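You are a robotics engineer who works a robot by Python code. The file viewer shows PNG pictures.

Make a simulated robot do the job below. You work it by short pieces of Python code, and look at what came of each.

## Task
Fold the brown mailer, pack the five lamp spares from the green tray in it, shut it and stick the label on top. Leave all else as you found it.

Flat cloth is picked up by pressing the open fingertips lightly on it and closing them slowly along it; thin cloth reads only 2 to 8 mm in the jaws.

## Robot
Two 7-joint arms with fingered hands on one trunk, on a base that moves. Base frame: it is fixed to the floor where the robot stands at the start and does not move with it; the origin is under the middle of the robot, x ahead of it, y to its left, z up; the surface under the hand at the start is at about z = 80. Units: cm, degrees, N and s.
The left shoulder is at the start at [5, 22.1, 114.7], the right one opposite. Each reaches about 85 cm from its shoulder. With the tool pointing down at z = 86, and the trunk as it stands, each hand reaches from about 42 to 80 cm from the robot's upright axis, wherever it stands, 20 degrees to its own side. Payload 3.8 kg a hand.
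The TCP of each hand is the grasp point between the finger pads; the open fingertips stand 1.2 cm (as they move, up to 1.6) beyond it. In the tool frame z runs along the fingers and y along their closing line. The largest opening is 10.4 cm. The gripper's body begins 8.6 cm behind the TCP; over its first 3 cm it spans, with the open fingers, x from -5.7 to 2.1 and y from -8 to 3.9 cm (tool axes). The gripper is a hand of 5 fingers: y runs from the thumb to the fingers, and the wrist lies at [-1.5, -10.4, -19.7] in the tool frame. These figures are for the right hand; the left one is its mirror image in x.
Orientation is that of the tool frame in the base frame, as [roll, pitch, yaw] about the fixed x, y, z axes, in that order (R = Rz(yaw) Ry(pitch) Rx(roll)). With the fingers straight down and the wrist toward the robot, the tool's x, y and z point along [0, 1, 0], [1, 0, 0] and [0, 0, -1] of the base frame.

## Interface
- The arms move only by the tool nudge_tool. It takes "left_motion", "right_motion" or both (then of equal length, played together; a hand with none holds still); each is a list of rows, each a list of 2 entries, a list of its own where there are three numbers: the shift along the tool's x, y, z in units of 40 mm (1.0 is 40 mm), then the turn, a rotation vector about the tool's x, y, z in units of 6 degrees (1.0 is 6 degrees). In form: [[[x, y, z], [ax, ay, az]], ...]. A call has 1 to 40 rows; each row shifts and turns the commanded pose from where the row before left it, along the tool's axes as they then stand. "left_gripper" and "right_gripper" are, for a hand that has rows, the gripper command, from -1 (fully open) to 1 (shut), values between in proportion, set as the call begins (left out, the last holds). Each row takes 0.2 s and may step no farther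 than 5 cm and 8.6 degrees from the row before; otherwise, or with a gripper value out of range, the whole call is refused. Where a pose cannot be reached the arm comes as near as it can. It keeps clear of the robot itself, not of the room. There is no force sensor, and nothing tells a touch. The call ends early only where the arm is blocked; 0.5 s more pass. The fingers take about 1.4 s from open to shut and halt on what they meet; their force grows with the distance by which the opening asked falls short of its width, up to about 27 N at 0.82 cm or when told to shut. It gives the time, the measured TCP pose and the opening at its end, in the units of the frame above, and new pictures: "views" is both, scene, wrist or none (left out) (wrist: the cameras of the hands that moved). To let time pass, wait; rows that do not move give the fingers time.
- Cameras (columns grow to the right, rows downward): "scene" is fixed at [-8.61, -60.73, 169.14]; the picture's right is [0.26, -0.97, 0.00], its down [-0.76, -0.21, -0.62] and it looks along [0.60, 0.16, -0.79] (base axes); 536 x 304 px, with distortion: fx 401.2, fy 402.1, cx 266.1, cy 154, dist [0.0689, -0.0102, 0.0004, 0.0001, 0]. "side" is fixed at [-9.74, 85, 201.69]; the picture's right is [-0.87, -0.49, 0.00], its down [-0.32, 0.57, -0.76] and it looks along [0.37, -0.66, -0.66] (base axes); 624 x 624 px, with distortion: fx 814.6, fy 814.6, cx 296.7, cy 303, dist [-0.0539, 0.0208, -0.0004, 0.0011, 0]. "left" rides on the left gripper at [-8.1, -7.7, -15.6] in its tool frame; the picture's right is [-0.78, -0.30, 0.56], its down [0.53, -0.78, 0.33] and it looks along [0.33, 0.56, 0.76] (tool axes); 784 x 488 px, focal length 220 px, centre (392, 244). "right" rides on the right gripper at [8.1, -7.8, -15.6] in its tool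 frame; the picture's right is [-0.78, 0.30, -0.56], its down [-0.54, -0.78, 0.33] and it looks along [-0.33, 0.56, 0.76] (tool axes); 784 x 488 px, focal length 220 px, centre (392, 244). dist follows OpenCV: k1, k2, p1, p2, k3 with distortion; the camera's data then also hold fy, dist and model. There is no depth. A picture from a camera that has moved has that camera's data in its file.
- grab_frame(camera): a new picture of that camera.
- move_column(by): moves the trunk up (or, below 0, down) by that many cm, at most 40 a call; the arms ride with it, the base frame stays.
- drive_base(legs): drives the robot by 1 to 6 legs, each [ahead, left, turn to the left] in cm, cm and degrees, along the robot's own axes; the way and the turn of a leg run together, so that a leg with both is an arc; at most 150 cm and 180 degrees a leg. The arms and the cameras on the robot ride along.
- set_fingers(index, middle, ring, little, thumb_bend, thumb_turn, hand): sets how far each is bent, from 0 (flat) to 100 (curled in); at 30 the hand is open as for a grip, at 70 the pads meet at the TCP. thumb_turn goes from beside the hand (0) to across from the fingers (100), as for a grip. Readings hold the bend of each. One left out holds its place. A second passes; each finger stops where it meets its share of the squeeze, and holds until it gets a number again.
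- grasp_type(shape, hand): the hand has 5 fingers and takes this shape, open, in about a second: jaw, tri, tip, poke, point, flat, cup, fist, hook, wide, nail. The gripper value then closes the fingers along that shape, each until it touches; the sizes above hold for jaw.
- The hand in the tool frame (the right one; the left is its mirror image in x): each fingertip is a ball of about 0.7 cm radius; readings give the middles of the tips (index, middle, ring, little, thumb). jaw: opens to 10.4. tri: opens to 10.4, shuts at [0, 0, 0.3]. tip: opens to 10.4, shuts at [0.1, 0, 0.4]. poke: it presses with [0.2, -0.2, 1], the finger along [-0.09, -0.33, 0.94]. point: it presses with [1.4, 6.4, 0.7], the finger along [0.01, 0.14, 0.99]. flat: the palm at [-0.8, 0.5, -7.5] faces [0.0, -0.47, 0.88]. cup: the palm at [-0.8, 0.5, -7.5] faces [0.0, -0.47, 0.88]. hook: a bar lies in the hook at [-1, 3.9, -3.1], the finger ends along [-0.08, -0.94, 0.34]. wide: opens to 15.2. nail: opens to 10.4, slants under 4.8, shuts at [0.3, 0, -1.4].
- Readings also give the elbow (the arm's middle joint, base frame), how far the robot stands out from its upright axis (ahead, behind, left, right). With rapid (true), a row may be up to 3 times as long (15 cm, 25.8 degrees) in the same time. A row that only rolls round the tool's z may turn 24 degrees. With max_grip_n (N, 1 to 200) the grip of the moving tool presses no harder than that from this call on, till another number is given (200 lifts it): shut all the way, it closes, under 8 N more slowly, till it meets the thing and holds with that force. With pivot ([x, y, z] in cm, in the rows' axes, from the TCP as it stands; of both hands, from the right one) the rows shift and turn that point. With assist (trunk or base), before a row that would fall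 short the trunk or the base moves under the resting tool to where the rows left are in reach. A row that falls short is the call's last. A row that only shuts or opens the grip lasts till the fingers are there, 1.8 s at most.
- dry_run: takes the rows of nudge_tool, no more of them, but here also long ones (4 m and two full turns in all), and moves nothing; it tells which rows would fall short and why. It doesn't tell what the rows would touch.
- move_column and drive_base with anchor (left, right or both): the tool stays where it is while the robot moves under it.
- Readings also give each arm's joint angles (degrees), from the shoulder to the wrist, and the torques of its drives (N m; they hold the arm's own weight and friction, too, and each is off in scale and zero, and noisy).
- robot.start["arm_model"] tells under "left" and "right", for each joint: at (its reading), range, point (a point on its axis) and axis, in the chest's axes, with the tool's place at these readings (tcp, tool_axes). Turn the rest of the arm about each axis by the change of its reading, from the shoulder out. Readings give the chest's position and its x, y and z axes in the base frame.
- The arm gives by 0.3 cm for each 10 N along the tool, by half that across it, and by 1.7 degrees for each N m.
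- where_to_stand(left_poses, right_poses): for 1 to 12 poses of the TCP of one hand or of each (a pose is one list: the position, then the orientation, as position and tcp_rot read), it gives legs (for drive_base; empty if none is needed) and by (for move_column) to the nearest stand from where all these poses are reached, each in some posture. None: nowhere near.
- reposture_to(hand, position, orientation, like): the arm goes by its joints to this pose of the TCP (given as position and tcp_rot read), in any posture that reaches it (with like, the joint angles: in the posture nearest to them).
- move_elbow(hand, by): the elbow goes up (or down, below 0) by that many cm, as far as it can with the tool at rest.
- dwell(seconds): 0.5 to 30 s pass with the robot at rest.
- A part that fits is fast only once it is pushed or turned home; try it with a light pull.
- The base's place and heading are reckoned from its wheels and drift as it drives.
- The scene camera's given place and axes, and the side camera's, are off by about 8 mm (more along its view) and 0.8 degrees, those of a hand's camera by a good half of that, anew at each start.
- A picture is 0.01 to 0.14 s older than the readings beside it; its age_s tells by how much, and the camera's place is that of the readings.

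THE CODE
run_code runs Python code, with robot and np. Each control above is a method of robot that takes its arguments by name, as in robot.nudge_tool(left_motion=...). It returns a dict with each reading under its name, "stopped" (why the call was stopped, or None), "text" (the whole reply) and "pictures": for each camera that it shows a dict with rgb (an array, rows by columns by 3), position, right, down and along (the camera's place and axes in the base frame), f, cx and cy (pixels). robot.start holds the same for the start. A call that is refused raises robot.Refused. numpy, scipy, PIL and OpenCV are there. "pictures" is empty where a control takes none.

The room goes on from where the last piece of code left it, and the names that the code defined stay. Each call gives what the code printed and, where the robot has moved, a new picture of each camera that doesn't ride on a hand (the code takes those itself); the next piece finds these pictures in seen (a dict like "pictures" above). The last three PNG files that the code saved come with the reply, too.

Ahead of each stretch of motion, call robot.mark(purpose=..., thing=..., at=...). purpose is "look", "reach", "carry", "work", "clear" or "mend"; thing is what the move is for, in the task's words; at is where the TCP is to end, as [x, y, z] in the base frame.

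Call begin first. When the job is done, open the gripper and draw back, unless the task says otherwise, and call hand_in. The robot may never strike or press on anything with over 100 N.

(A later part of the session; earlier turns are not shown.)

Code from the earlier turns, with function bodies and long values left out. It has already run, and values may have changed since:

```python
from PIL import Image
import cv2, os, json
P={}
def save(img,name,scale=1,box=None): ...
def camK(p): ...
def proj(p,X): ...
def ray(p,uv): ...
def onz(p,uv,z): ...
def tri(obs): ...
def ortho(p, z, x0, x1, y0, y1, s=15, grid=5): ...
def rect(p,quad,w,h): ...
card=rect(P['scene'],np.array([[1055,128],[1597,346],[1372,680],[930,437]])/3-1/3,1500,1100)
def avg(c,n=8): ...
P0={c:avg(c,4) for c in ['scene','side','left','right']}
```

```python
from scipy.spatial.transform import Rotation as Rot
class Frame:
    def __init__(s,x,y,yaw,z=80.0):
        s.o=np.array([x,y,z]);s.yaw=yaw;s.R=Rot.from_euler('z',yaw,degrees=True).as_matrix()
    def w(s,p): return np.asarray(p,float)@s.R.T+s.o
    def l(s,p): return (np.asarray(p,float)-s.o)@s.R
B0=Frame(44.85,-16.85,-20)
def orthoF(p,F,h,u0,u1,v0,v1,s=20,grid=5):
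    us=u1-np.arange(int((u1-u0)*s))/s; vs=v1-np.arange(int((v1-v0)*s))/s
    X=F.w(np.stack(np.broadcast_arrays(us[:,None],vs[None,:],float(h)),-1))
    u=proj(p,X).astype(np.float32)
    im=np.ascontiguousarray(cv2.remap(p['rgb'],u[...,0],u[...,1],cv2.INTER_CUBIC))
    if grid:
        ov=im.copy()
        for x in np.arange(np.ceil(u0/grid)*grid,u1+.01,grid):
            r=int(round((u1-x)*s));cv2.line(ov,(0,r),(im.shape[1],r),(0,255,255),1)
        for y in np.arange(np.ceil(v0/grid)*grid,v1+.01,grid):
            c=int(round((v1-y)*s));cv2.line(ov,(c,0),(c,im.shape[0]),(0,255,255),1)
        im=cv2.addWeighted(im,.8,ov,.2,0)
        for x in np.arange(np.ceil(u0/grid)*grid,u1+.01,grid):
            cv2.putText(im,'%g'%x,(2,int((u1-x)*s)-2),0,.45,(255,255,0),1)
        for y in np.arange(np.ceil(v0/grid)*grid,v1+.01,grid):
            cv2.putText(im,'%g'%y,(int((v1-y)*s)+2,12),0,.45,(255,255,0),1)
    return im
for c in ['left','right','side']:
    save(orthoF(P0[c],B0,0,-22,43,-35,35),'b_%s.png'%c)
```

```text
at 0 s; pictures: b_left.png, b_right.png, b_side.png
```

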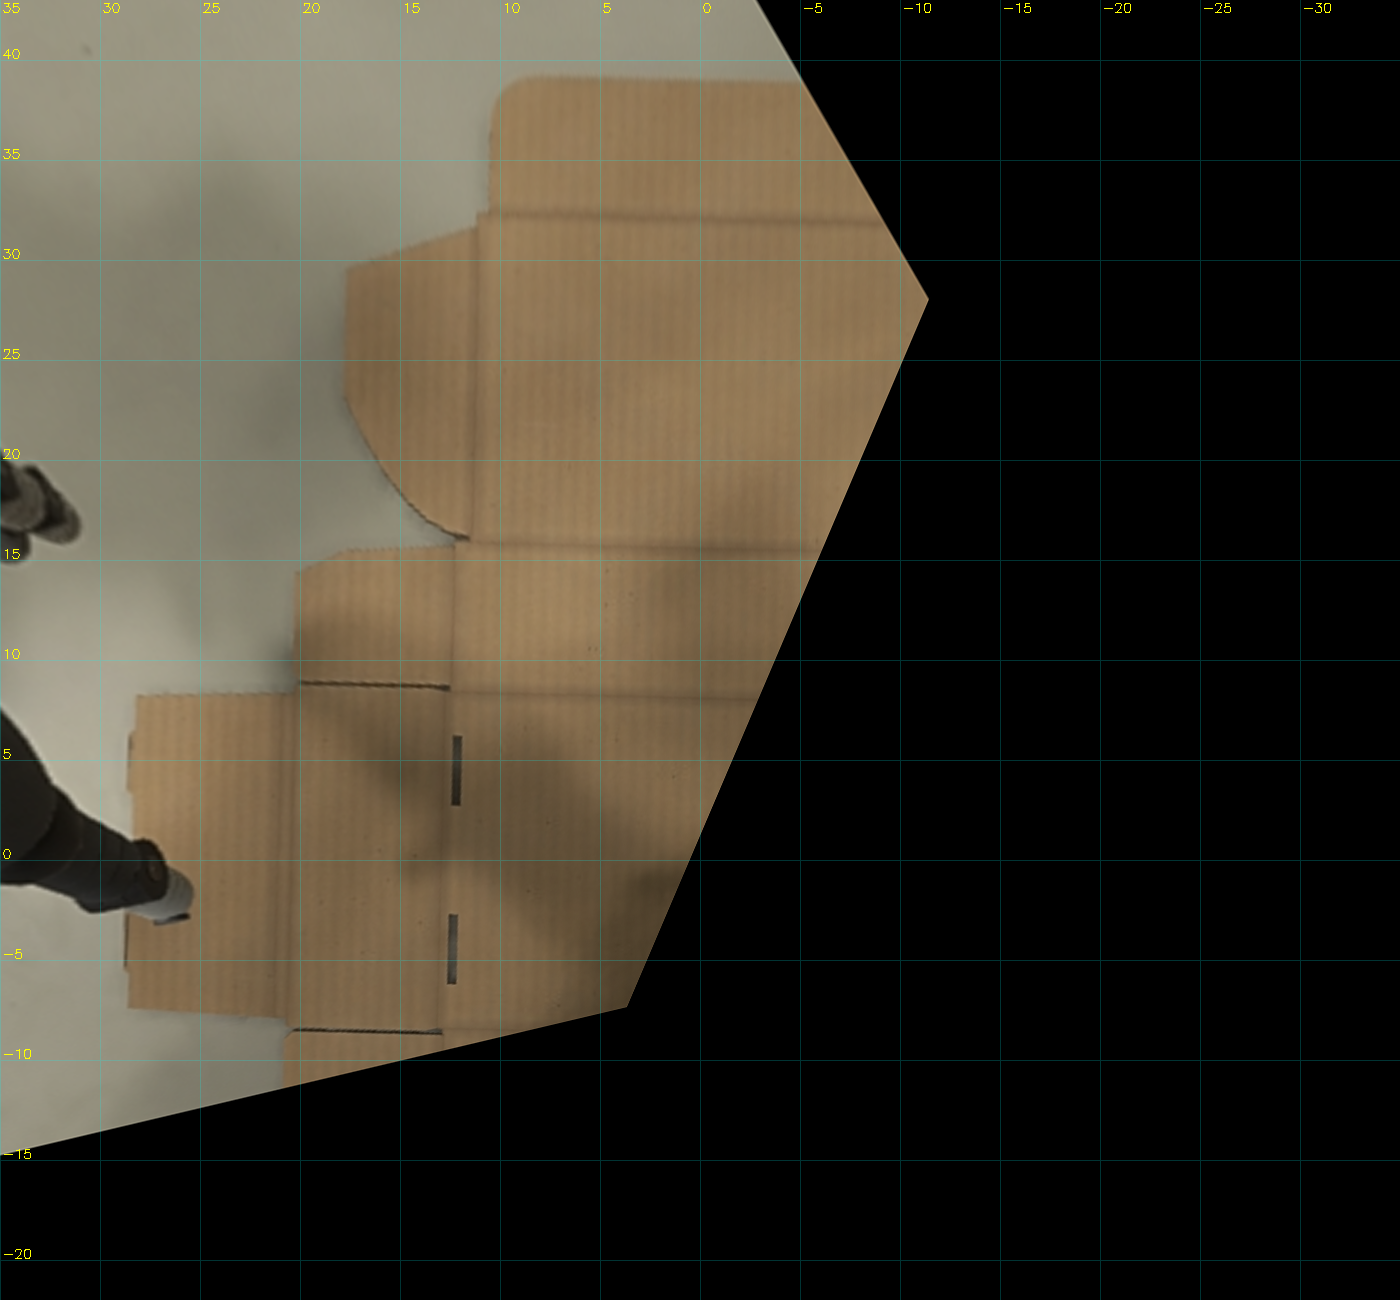

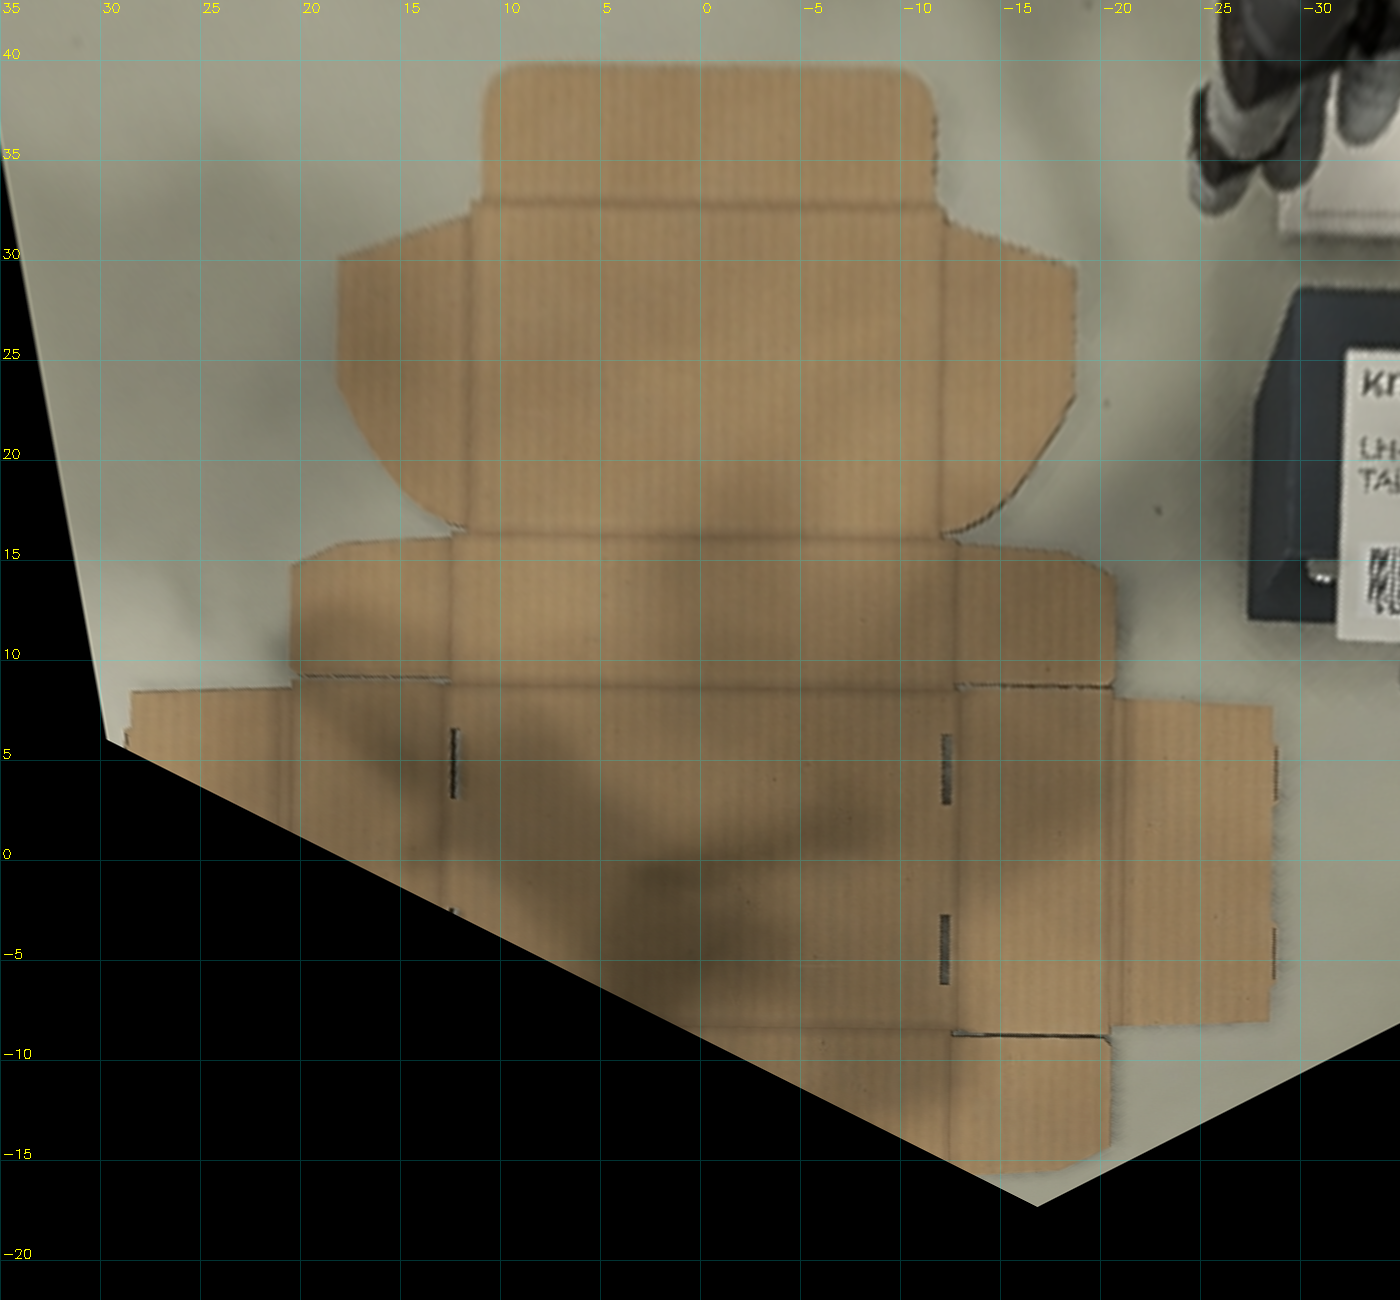

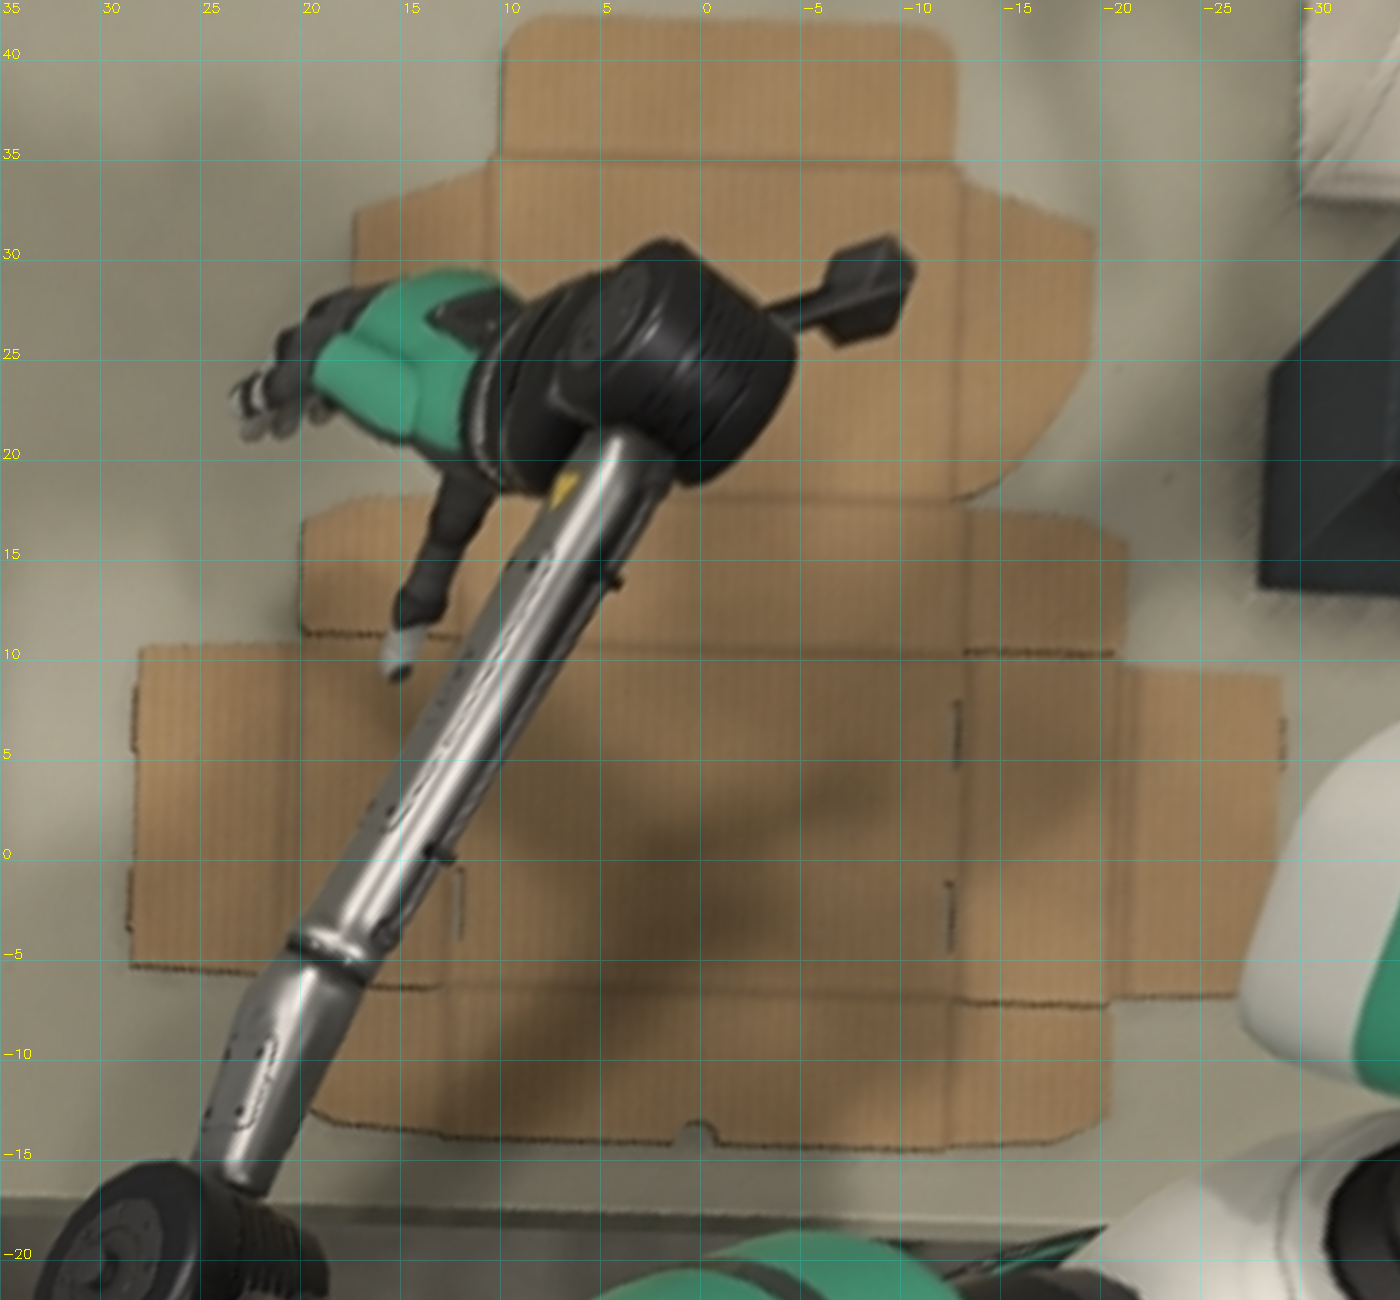

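```python
save(orthoF(P0['scene'],B0,0,-22,43,-35,35),'b_scene.png')
save(P0['side']['rgb'],'side.png',5,(130,250,430,490))
save(P0['right']['rgb'],'right.png',4,(120,230,400,488))
```

```text
at 0 s; pictures: b_scene.png, side.png, right.png
```

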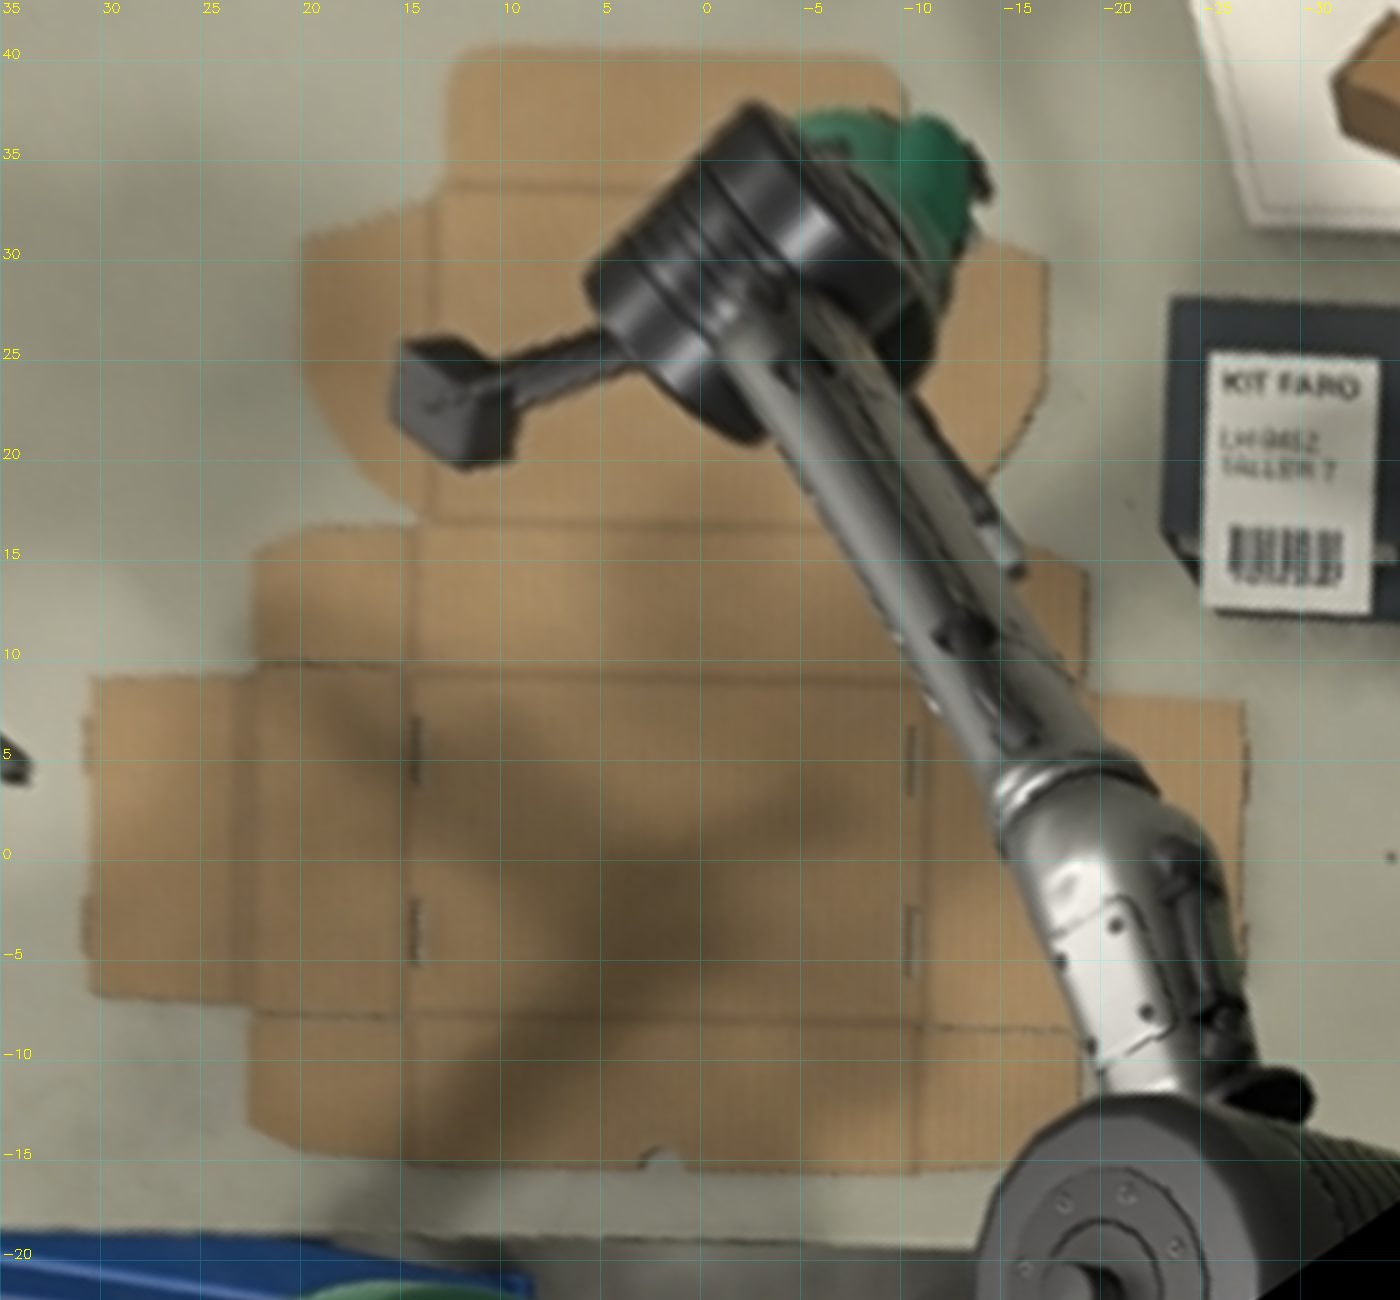

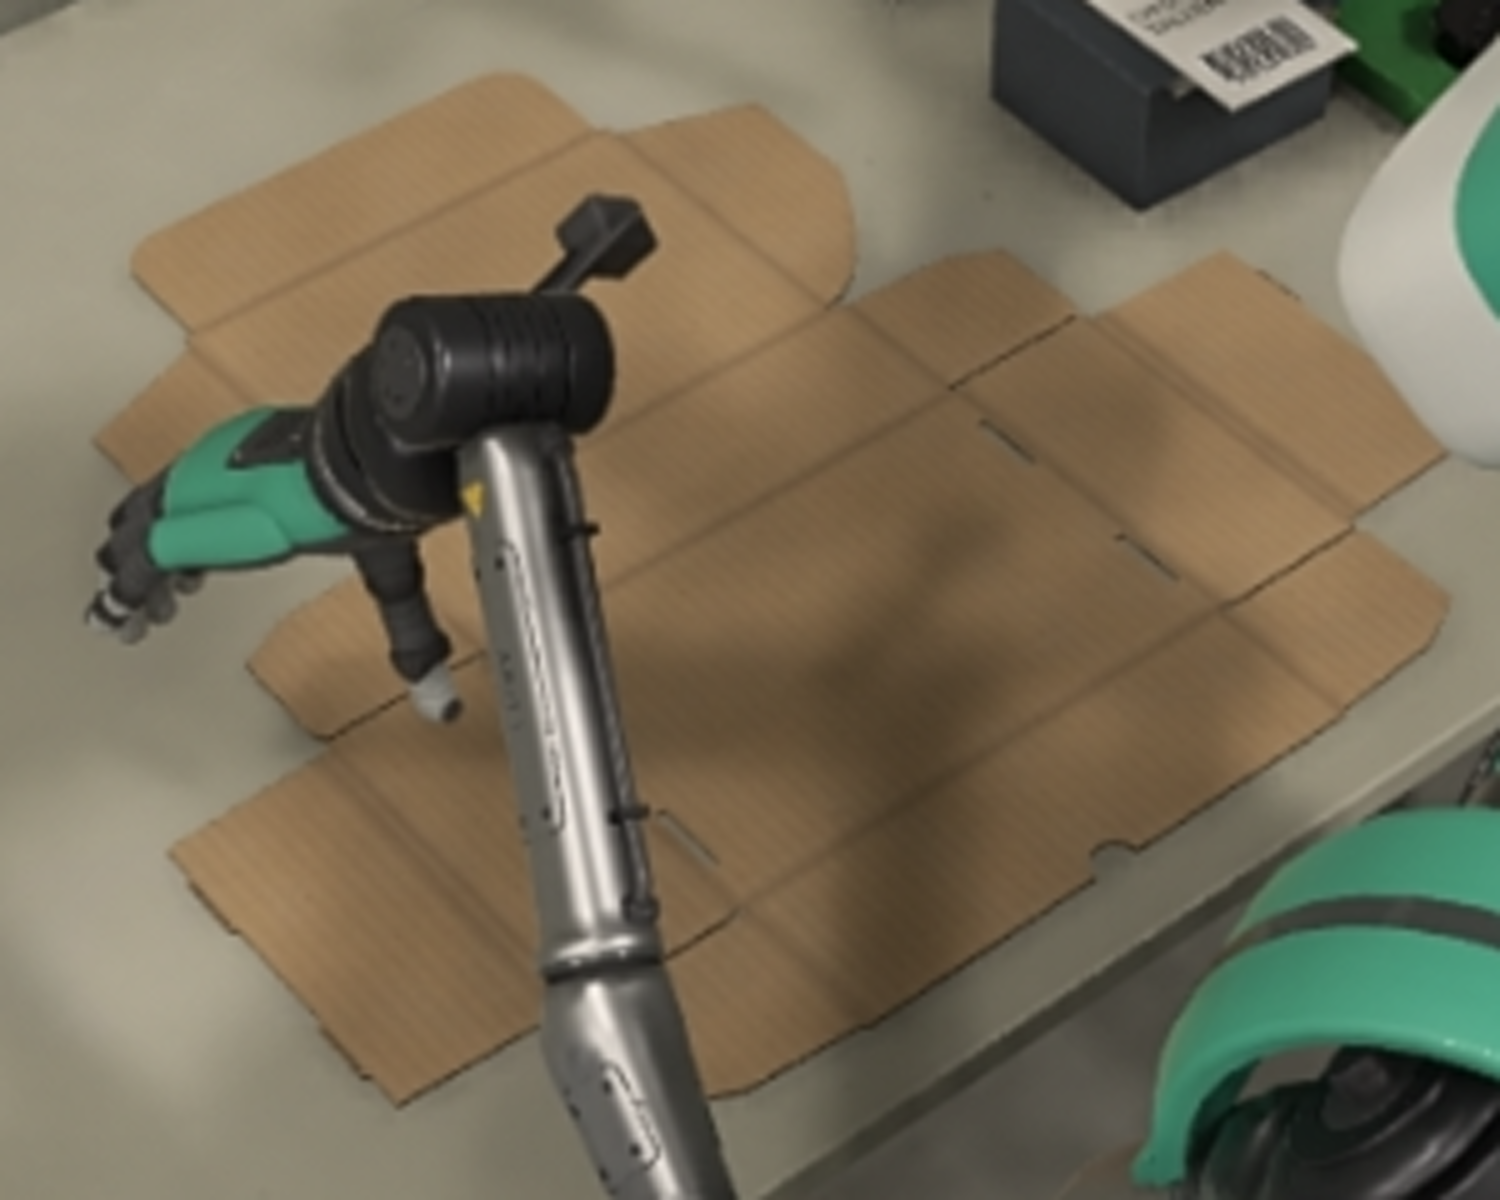

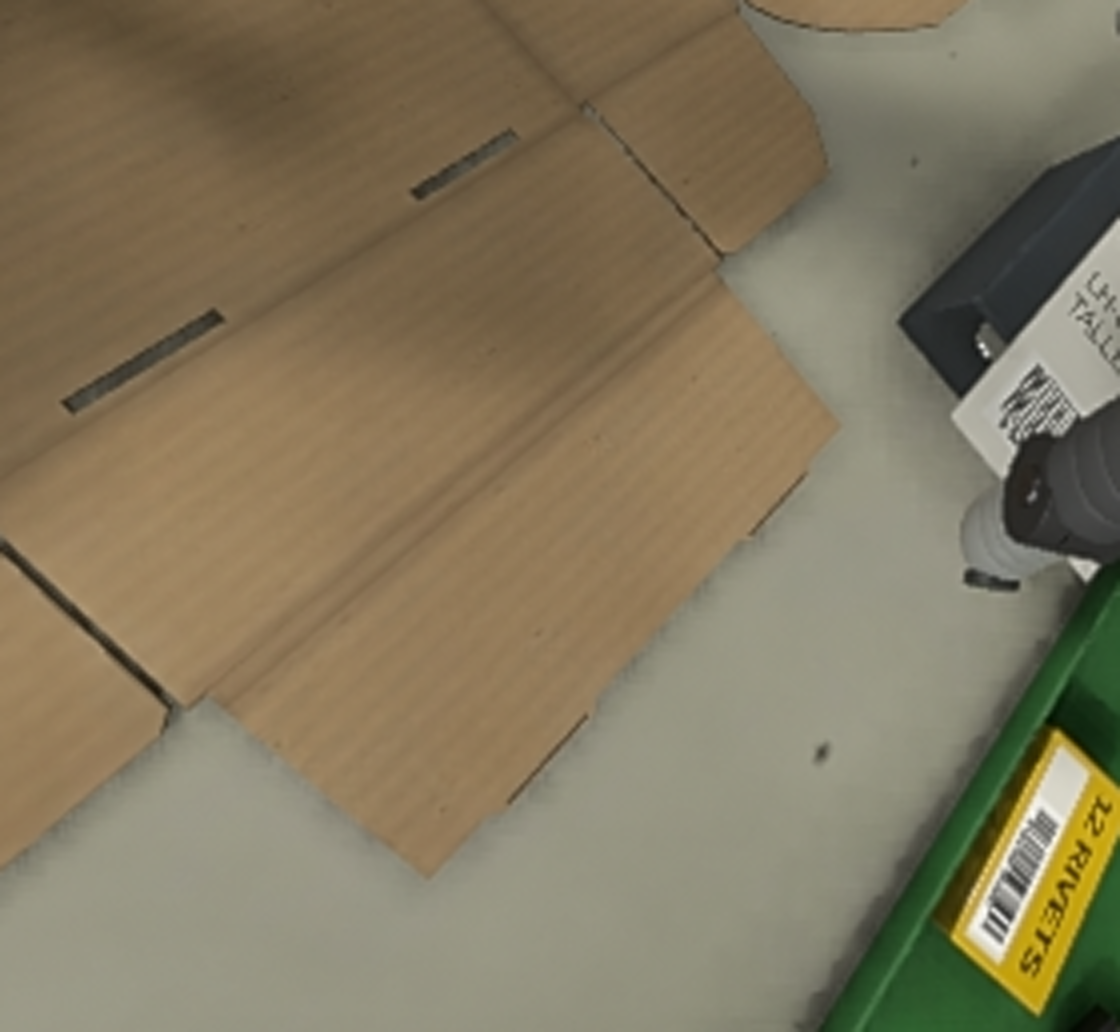

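```python
from scipy.optimize import least_squares
feats={
'sLb1':dict(left=(457,736),right=(455,729),scene=(417,717)),
'sLb2':dict(left=(456,805),right=(454,798),scene=(415,787)),
'sLf1':dict(left=(453,914),side=(459,868),scene=(414,897)),
'sLf2':dict(left=(452,984),side=(458,940),scene=(413,968)),
'sRb1':dict(right=(947,734),side=(956,700),scene=(913,726)),
'sRb2':dict(right=(946,804),side=(955,770),scene=(912,797)),
'sRf1':dict(right=(945,914),side=(951,882),scene=(912,906)),
'sRf2':dict(right=(944,984),side=(949,953),scene=(911,977)),
'iLb':dict(left=(136,695),right=(132,691),side=(139,647),scene=(91,675)),
'iLf':dict(left=(128,1007),side=(130,966),scene=(90,994)),
'iRb':dict(right=(1273,707),side=(1281,677),scene=(1245,702)),
'dL':dict(left=(347,268),right=(338,257),side=(354,214),scene=(302,238)),
'dR':dict(right=(1076,268),side=(1095,232),scene=(1049,262)),
'eL':dict(left=(295,572),right=(291,566),side=(301,521),scene=(252,552)),
'eR':dict(right=(1116,576),side=(1128,541),scene=(1087,571)),
'notch':dict(side=(696,1121),scene=(662,1148)),
'sp1':dict(right=(1158,511),side=(1168,478),scene=(1130,504)),
'lidL':dict(left=(488,213),right=(481,203),side=(498,156),scene=(445,185)),
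}
obs={}
for k,d in feats.items():
    obs[k]={c:proj(P0[c],B0.w([43-r/20,35-cc/20,0])) for c,(cc,r) in d.items()}
cams=['left','right','side','scene']
def corr(p,dx):
    q=dict(p);K,d,R,C=camK(p)
    R2=Rot.from_rotvec(np.radians(dx[3:])).as_matrix()@R
    q['position']=C+dx[:3]@R
    q['right'],q['down'],q['along']=R2
    return q
keys=list(obs)
X0=np.array([onz(P0[list(obs[k])[0]],list(obs[k].values())[0],80)[0] for k in keys])
sig={'left':(.3,.3),'right':(.3,.3),'side':(.6,.5),'scene':(.6,.5)}
def res(x,flat=True):
    r=[]
    Q={c:corr(P0[c],x[6*i:6*i+6]) for i,c in enumerate(cams)}
    zt=x[24];X=x[25:].reshape(-1,3)
    for i,c in enumerate(cams):
        r+=list(x[6*i:6*i+3]/sig[c][0])+list(x[6*i+3:6*i+6]/sig[c][1])
    r.append((zt-80.2)/.5)
    for k,Xk in zip(keys,X):
        for c,u in obs[k].items(): r+=list((proj(Q[c],Xk)-u)/.5)
        r.append((Xk[2]-zt)/(0.05 if k[0]=='s' else .4))
    return np.array(r)
s=least_squares(res,np.r_[np.zeros(24),80.2,X0.ravel()])
print(s.cost,s.x[24])
cov=np.linalg.inv(s.jac.T@s.jac);print('sd z',np.sqrt(cov[24,24]), 'sd xy',np.sqrt(cov[25,25]),np.sqrt(cov[26,26]))
DX={c:s.x[6*i:6*i+6] for i,c in enumerate(cams)}
np.set_printoptions(precision=2,suppress=True,linewidth=160)
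print(DX)
for k,X in zip(keys,s.x[25:].reshape(-1,3)): print(k,X,B0.l(X))
```

```text
7.534767929985428 80.21328490433108
sd z 0.23851966320838516 sd xy 0.2437869067681092 0.2279748049968236
{'left': array([-0.06, -0.21, -0.01, -0.06,  0.11,  0.22]), 'right': array([-0.14, -0.01, -0.11,  0.25, -0.  , -0.25]), 'side': array([ 0.21,  0.33, -0.02,  0.25, -0.22,  0.48]), 'scene': array([ 0.39,  0.28,  0.14,  0.38, -0.19,  0.14])}
sLb1 [55.09 -7.63 80.21] [ 6.47 12.16  0.21]
sLb2 [51.87 -6.41 80.22] [ 3.03 12.21  0.22]
sLf1 [46.81 -4.43 80.22] [-2.4  12.34  0.22]
sLf2 [43.55 -3.2  80.22] [-5.89 12.38  0.22]
sRb1 [ 46.35 -30.49  80.22] [  6.08 -12.3    0.22]
sRb2 [ 43.1  -29.24  80.22] [  2.6  -12.24   0.22]
sRf1 [ 38.   -27.3   80.21] [ -2.87 -12.16   0.21]
sRf2 [ 34.74 -26.04  80.21] [ -6.35 -12.09   0.21]
iLb [62.47  6.79 80.18] [ 8.47 28.24  0.18]
iLf [47.92 12.45 80.04] [-7.13 28.58  0.04]
iRb [ 41.99 -46.19  80.14] [  7.35 -28.55   0.14]
dL [ 79.   -10.4   80.21] [29.88 17.75  0.21]
dR [ 65.68 -44.55  80.29] [ 29.05 -18.91   0.29]
eL [65.55 -2.8  80.19] [14.64 20.29  0.19]
eR [ 50.78 -41.1   80.22] [ 13.87 -20.76   0.22]
notch [ 31.15 -11.5   80.06] [-14.7    0.34   0.06]
sp1 [ 53.1  -44.17  80.2 ] [ 17.1  -22.85   0.2 ]
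lidL [ 79.16 -17.96  80.22] [32.62 10.69  0.22]
at 0 s; pictures: none, as the robot has not moved
```

```python
def cam(c,n=1):
    p=robot.grab_frame(camera=c)['pictures'][c] if n==1 else avg(c,n)
    return corr(p,DX[c])
Q0={c:corr(P0[c],DX[c]) for c in cams}
o=B0.w([0.085,0.04,0]);B=Frame(o[0],o[1],-21.03)
print(o)
save(orthoF(Q0['right'],B,0.2,-18,42,-32,5,s=28,grid=2),'b_right.png')
a=cv2.resize(P0['left']['rgb'][195:400,300:460],None,fx=5,fy=5,interpolation=cv2.INTER_CUBIC)
b=cv2.resize(P0['right']['rgb'][195:400,340:500],None,fx=5,fy=5,interpolation=cv2.INTER_CUBIC)
g=lambda a,gm=.6:(255*(a/255.)**gm).astype(np.uint8)
save(g(np.hstack([a,b])),'tips.png')
a=cv2.resize(P0['side']['rgb'][280:410,135:275],None,fx=6,fy=6,interpolation=cv2.INTER_CUBIC)
b=cv2.resize(P0['side']['rgb'][125:255,320:460],None,fx=6,fy=6,interpolation=cv2.INTER_CUBIC)
save(g(np.hstack([a,b]),.8),'hands.png')
```

```text
[ 44.94 -16.84  80.  ]
at 0 s; pictures: b_right.png, tips.png, hands.png
```

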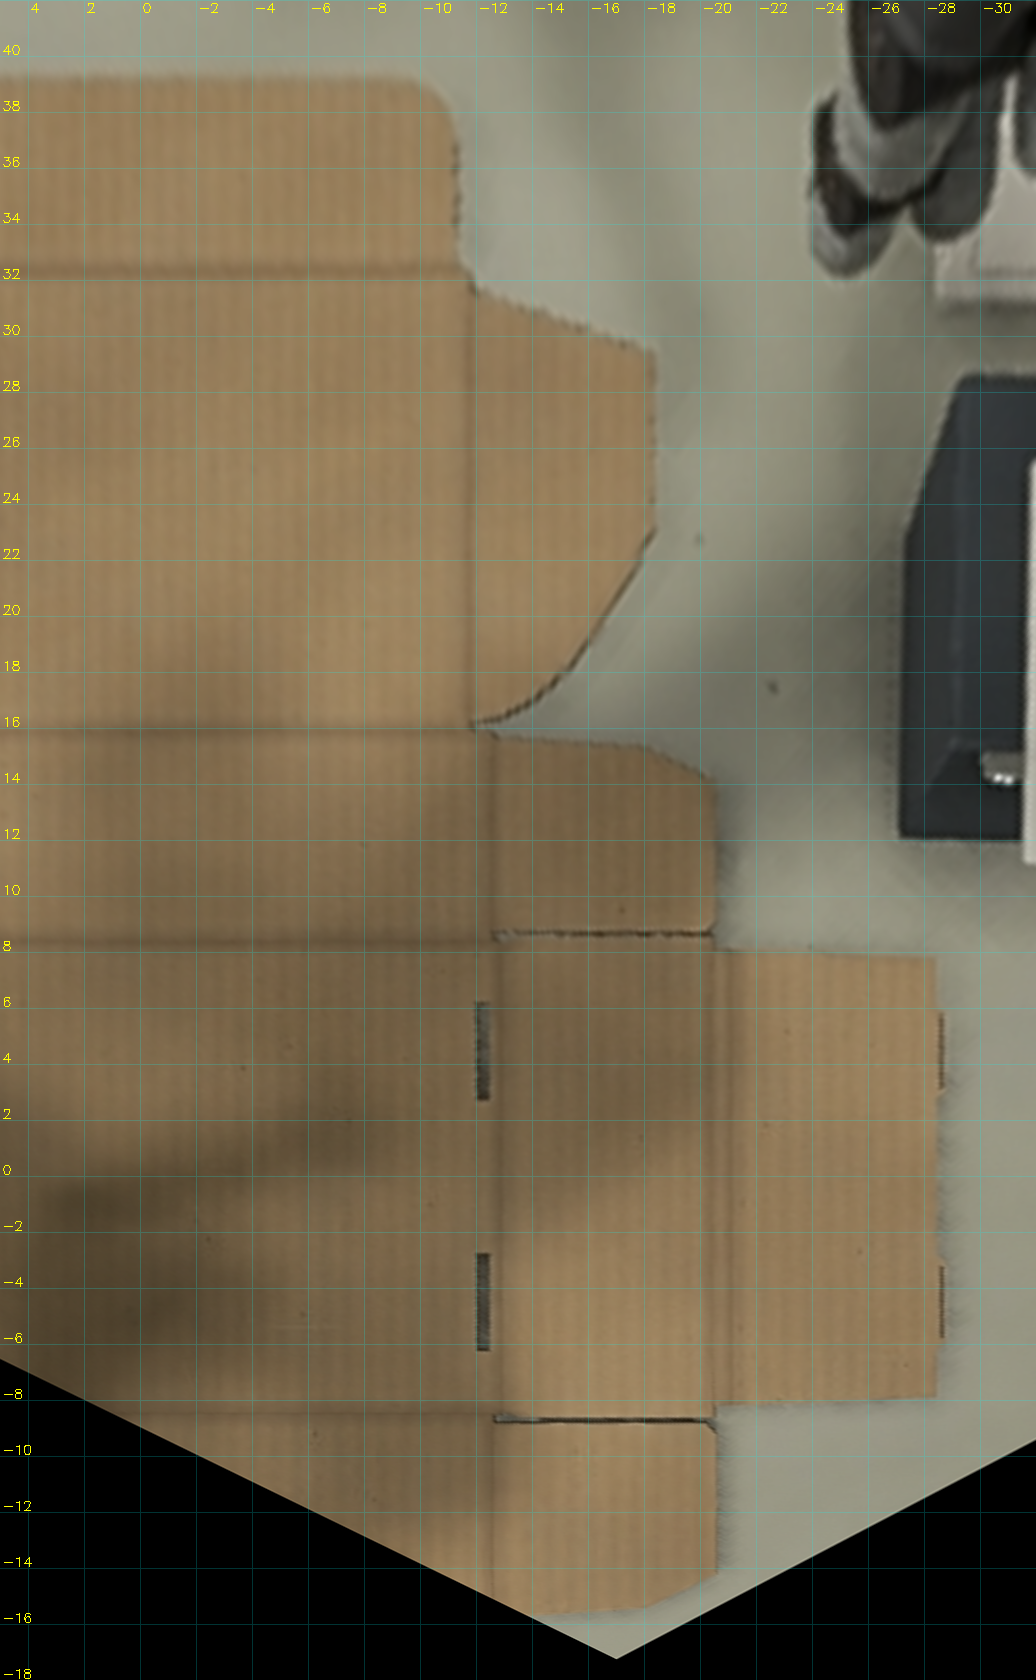

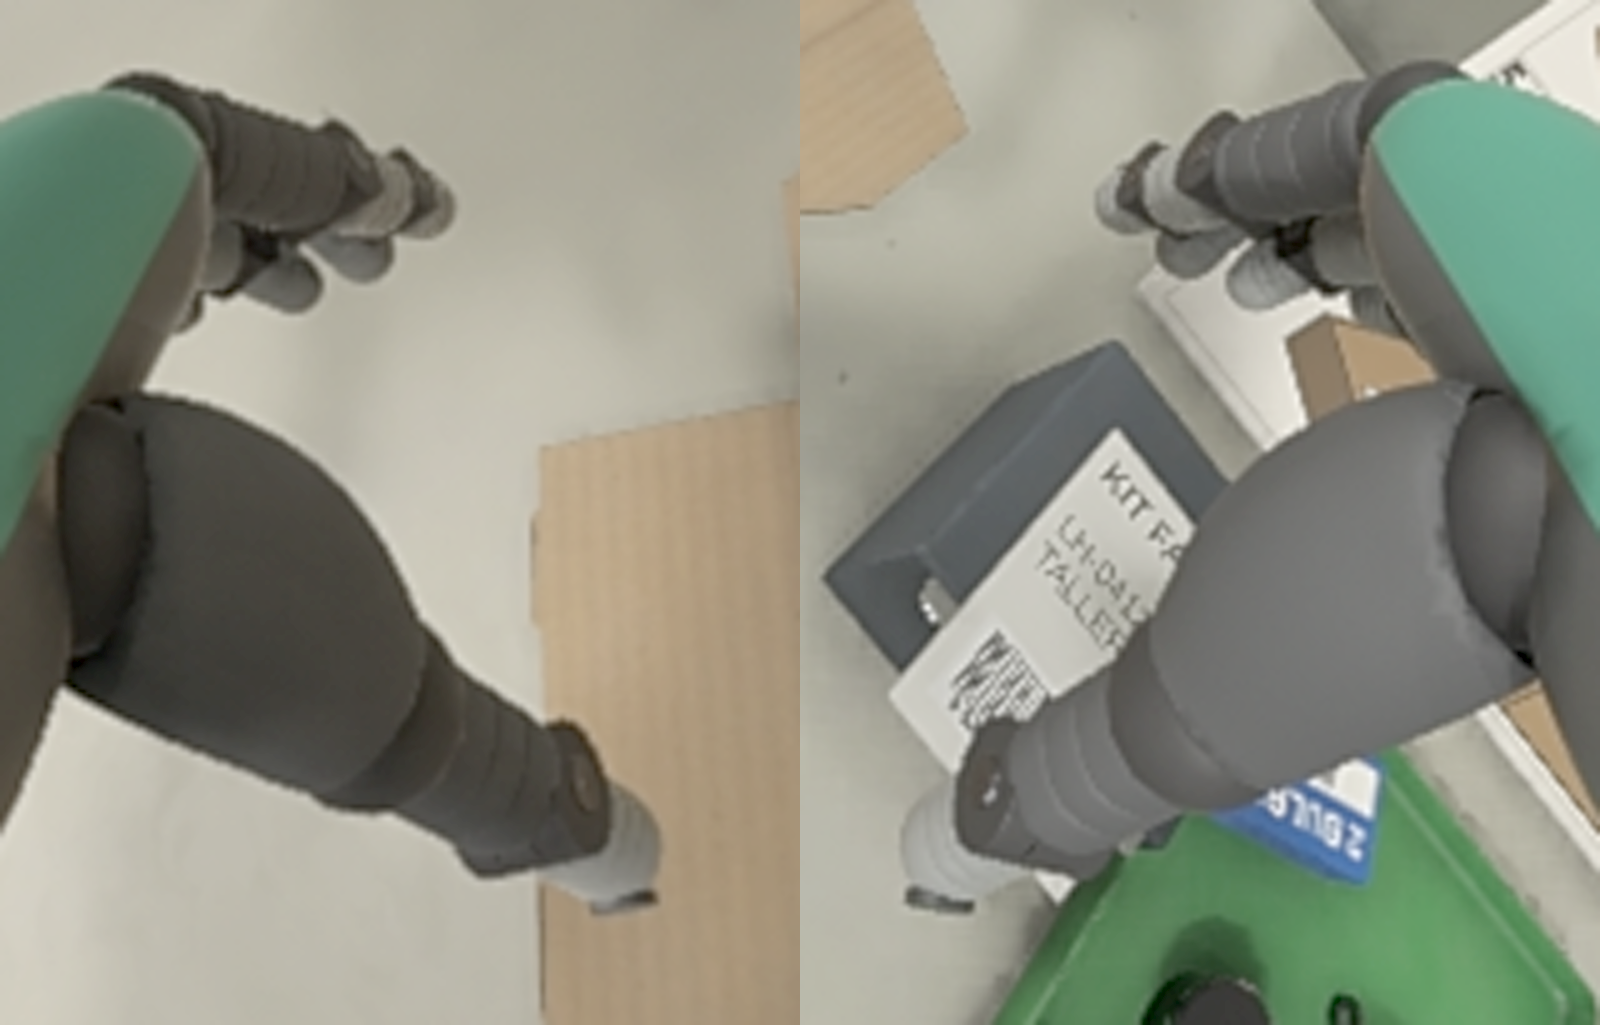

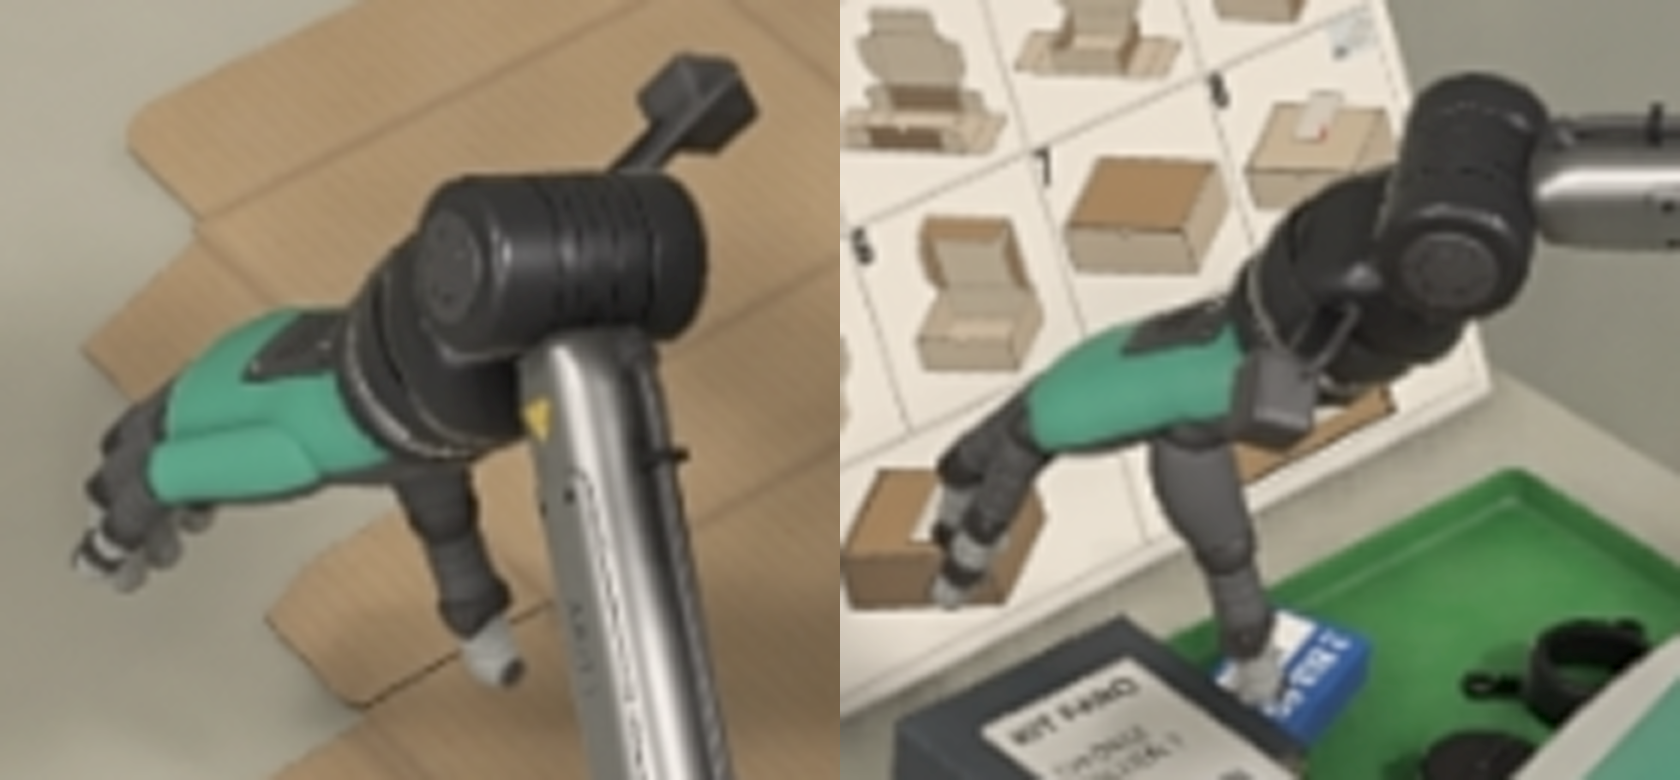

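```python
import time
from scipy.spatial.transform import Slerp
AM=robot.start['arm_model']
S=dict(robot.start)   # latest readings
def eul(r): return Rot.from_euler('xyz',r,degrees=True).as_matrix()
def toeul(R): return Rot.from_matrix(R).as_euler('xyz',degrees=True)
def rv(v): return Rot.from_rotvec(np.radians(np.asarray(v,float))).as_matrix()
RN=np.array([[0,1,0],[1,0,0],[0,0,-1.]]).T
def ori(psi=0,phi=0,rho=0,F=None):
    # psi: yaw of tool y from +u ; phi>0: tool z tilts toward +y ; rho>0: tool z tilts toward +x
    F=F or B
    return F.R@rv([0,0,psi])@RN@rv([-phi,0,0])@rv([0,rho,0])
def meas(h): return np.array(S[h+'_position'],float),eul(S[h+'_tcp_rot'])
CMD={'left':(np.array([57.78,3.21,91.38]),RN.copy()),'right':(np.array([44.77,-42.9,100.92]),RN.copy())}
def fk(h,q):
    m=AM[h];R=np.eye(3);t=np.zeros(3);pts=[];axs=[]
    for i in range(7):
        a=np.array(m['axis'][i]);a=a/np.linalg.norm(a);p=np.array(m['point'][i])
        pts.append(R@p+t);axs.append(R@a)
        Ri=Rot.from_rotvec(a*np.radians(q[i]-m['at'][i])).as_matrix()
        t=R@(p-Ri@p)+t;R=R@Ri
    return R@np.array(m['tcp'])+t,R@np.array(m['tool_axes']).T,np.array(pts),np.array(axs)
def chest(): return np.array(S['chest position'],float),np.array(S['chest axes'],float).T
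def ik(h,p,R,q0,ch=None,n=60,cen=0.05):
    c,Rc=ch or chest();p=Rc.T@(p-c);R=Rc.T@R
    rg=np.array(AM[h]['range']);q=np.array(q0,float);mid=rg.mean(1);half=(rg[:,1]-rg[:,0])/2
    for it in range(n):
        pp,RR,pts,axs=fk(h,q)
        e=np.r_[p-pp,20*Rot.from_matrix(R@RR.T).as_rotvec()]
        J=np.vstack([np.cross(axs,pp-pts).T,20*axs.T])
        Ji=J.T@np.linalg.inv(J@J.T+1.0*np.eye(6))
        x=(q-mid)/half
        dq=Ji@e+(np.eye(7)-Ji@J)@(-cen*x**5*(it<n-8))
        dq=np.degrees(dq);m=np.abs(dq).max()
        if m>15:dq*=15/m
        q=np.clip(q+dq,rg[:,0]+2,rg[:,1]-2)
    pp,RR,pts,axs=fk(h,q)
    err=np.linalg.norm(p-pp)+np.degrees(np.linalg.norm(Rot.from_matrix(R@RR.T).as_rotvec()))*.3
    return q,err,pts@Rc.T+c
for h in ['left','right']:
    c,Rc=chest();pp,RR,pts,_=fk(h,S[h+'_joint angles']);print(Rc@pp+c,toeul(Rc@RR),(pts@Rc.T+c)[[1,3,5]])
def rows_from(start,poses):
    p,R=start;rows=[]
    for p2,R2 in poses:
        rows.append([list(map(float,R.T@(p2-p)/4)),list(map(float,np.degrees(Rot.from_matrix(R.T@R2).as_rotvec())/6))]);p,R=p2,R2
    return rows
# virtual stand: box straight ahead at distance D
def test(h,D,pl,psi,phi,rho=0,via=None):
    F=Frame(D,0,0);p=F.w(pl);R=ori(psi,phi,rho,F)
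    mid=(np.array([42,18 if h=='left' else -18,100.]),RN)
    r=robot.dry_run(**{h+'_motion':rows_from(CMD[h],[mid,(p+[0,0,6],R),(p,R)])})
    q,e,pts=ik(h,p,R,S[h+'_joint angles'],n=120)
    print(h,D,pl,psi,phi,rho,'|',r['text'][:400].replace('\n',' '),'| ik',q.round(),round(e,2),pts[3].round())
for D in (48,54):
    test('left',D,[-14,6,0.5],0,15)
    test('left',D,[12,19,1],-90,15)
```

```text
[57.63  3.18 91.4 ] [179.99   0.04  90.01] [[  4.95  22.13 114.58]
 [ 26.39  24.2   94.64]
 [ 47.18   4.69 111.12]]
[ 44.8  -42.88 101.  ] [179.94  -0.03  90.01] [[  4.95 -22.09 114.59]
 [  2.19 -48.87 126.27]
 [ 34.34 -44.39 120.71]]
left 48 [-14, 6, 0.5] 0 15 0 | left hand would fall short: row 2, 3 (row 2: joint 4 at its end (1 is at the shoulder); short by 16.7 cm and 13.0 degrees; another posture of the arm reaches the last pose; with assist the robot looks for a place from which the rows are in reach) left fingertips at the last pose, as now bent (base frame): [[39.6, 5.3, 81.8], [39.7, 7.0, 81.7], [39.7, 8.7, 82.1], [39.0, 10.2, 83.9], [28.3, 5.9, 78. | ik [ -2.  30. -50. 140. -33. -81.  55.] 0.0 [ 2. 35. 88.]
left 48 [12, 19, 1] -90 15 0 | every row is in reach left fingertips at the last pose, as now bent (base frame): [[59.3, 13.3, 82.3], [61.0, 13.1, 82.2], [62.7, 13.1, 82.6], [64.2, 13.9, 84.4], [59.9, 24.6, 79.4]] | ik [ 64.  24. -34.  40.  93. -88. -92.] 0.0 [ 29.  33. 101.]
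left 54 [-14, 6, 0.5] 0 15 0 | left hand would fall short: row 2 (row 2: joint 4 at its end (1 is at the shoulder); short by 11.3 cm and 10.0 degrees; another posture of the arm reaches the last pose; with assist the robot looks for a place from which the rows are in reach) left fingertips at the last pose, as now bent (base frame): [[45.6, 5.3, 81.8], [45.7, 7.0, 81.7], [45.7, 8.7, 82.1], [45.0, 10.2, 83.9], [34.3, 5.9, 78.9]] | ik [  7.  27. -46. 133. -23. -80.  52.] 0.0 [ 7. 33. 88.]
left 54 [12, 19, 1] -90 15 0 | left hand would fall short: row 2, 3 (row 2: the arm is stretched; short by 1.3 cm and 4.0 degrees; the last pose is in reach with the trunk moved by -15.0 cm; with assist the robot looks for a place from which the rows are in reach) left fingertips at the last pose, as now bent (base frame): [[65.3, 13.3, 82.3], [67.0, 13.1, 82.2], [68.7, 13.1, 82.6], [70.2, 13.9, 84.4], [65.9, 24.6, 79.4]] | ik [ 72.  17. -28.  24.  83. -87. -98.] 3.79 [ 32.  29. 104.]
at 0 s; pictures: scene, side
```

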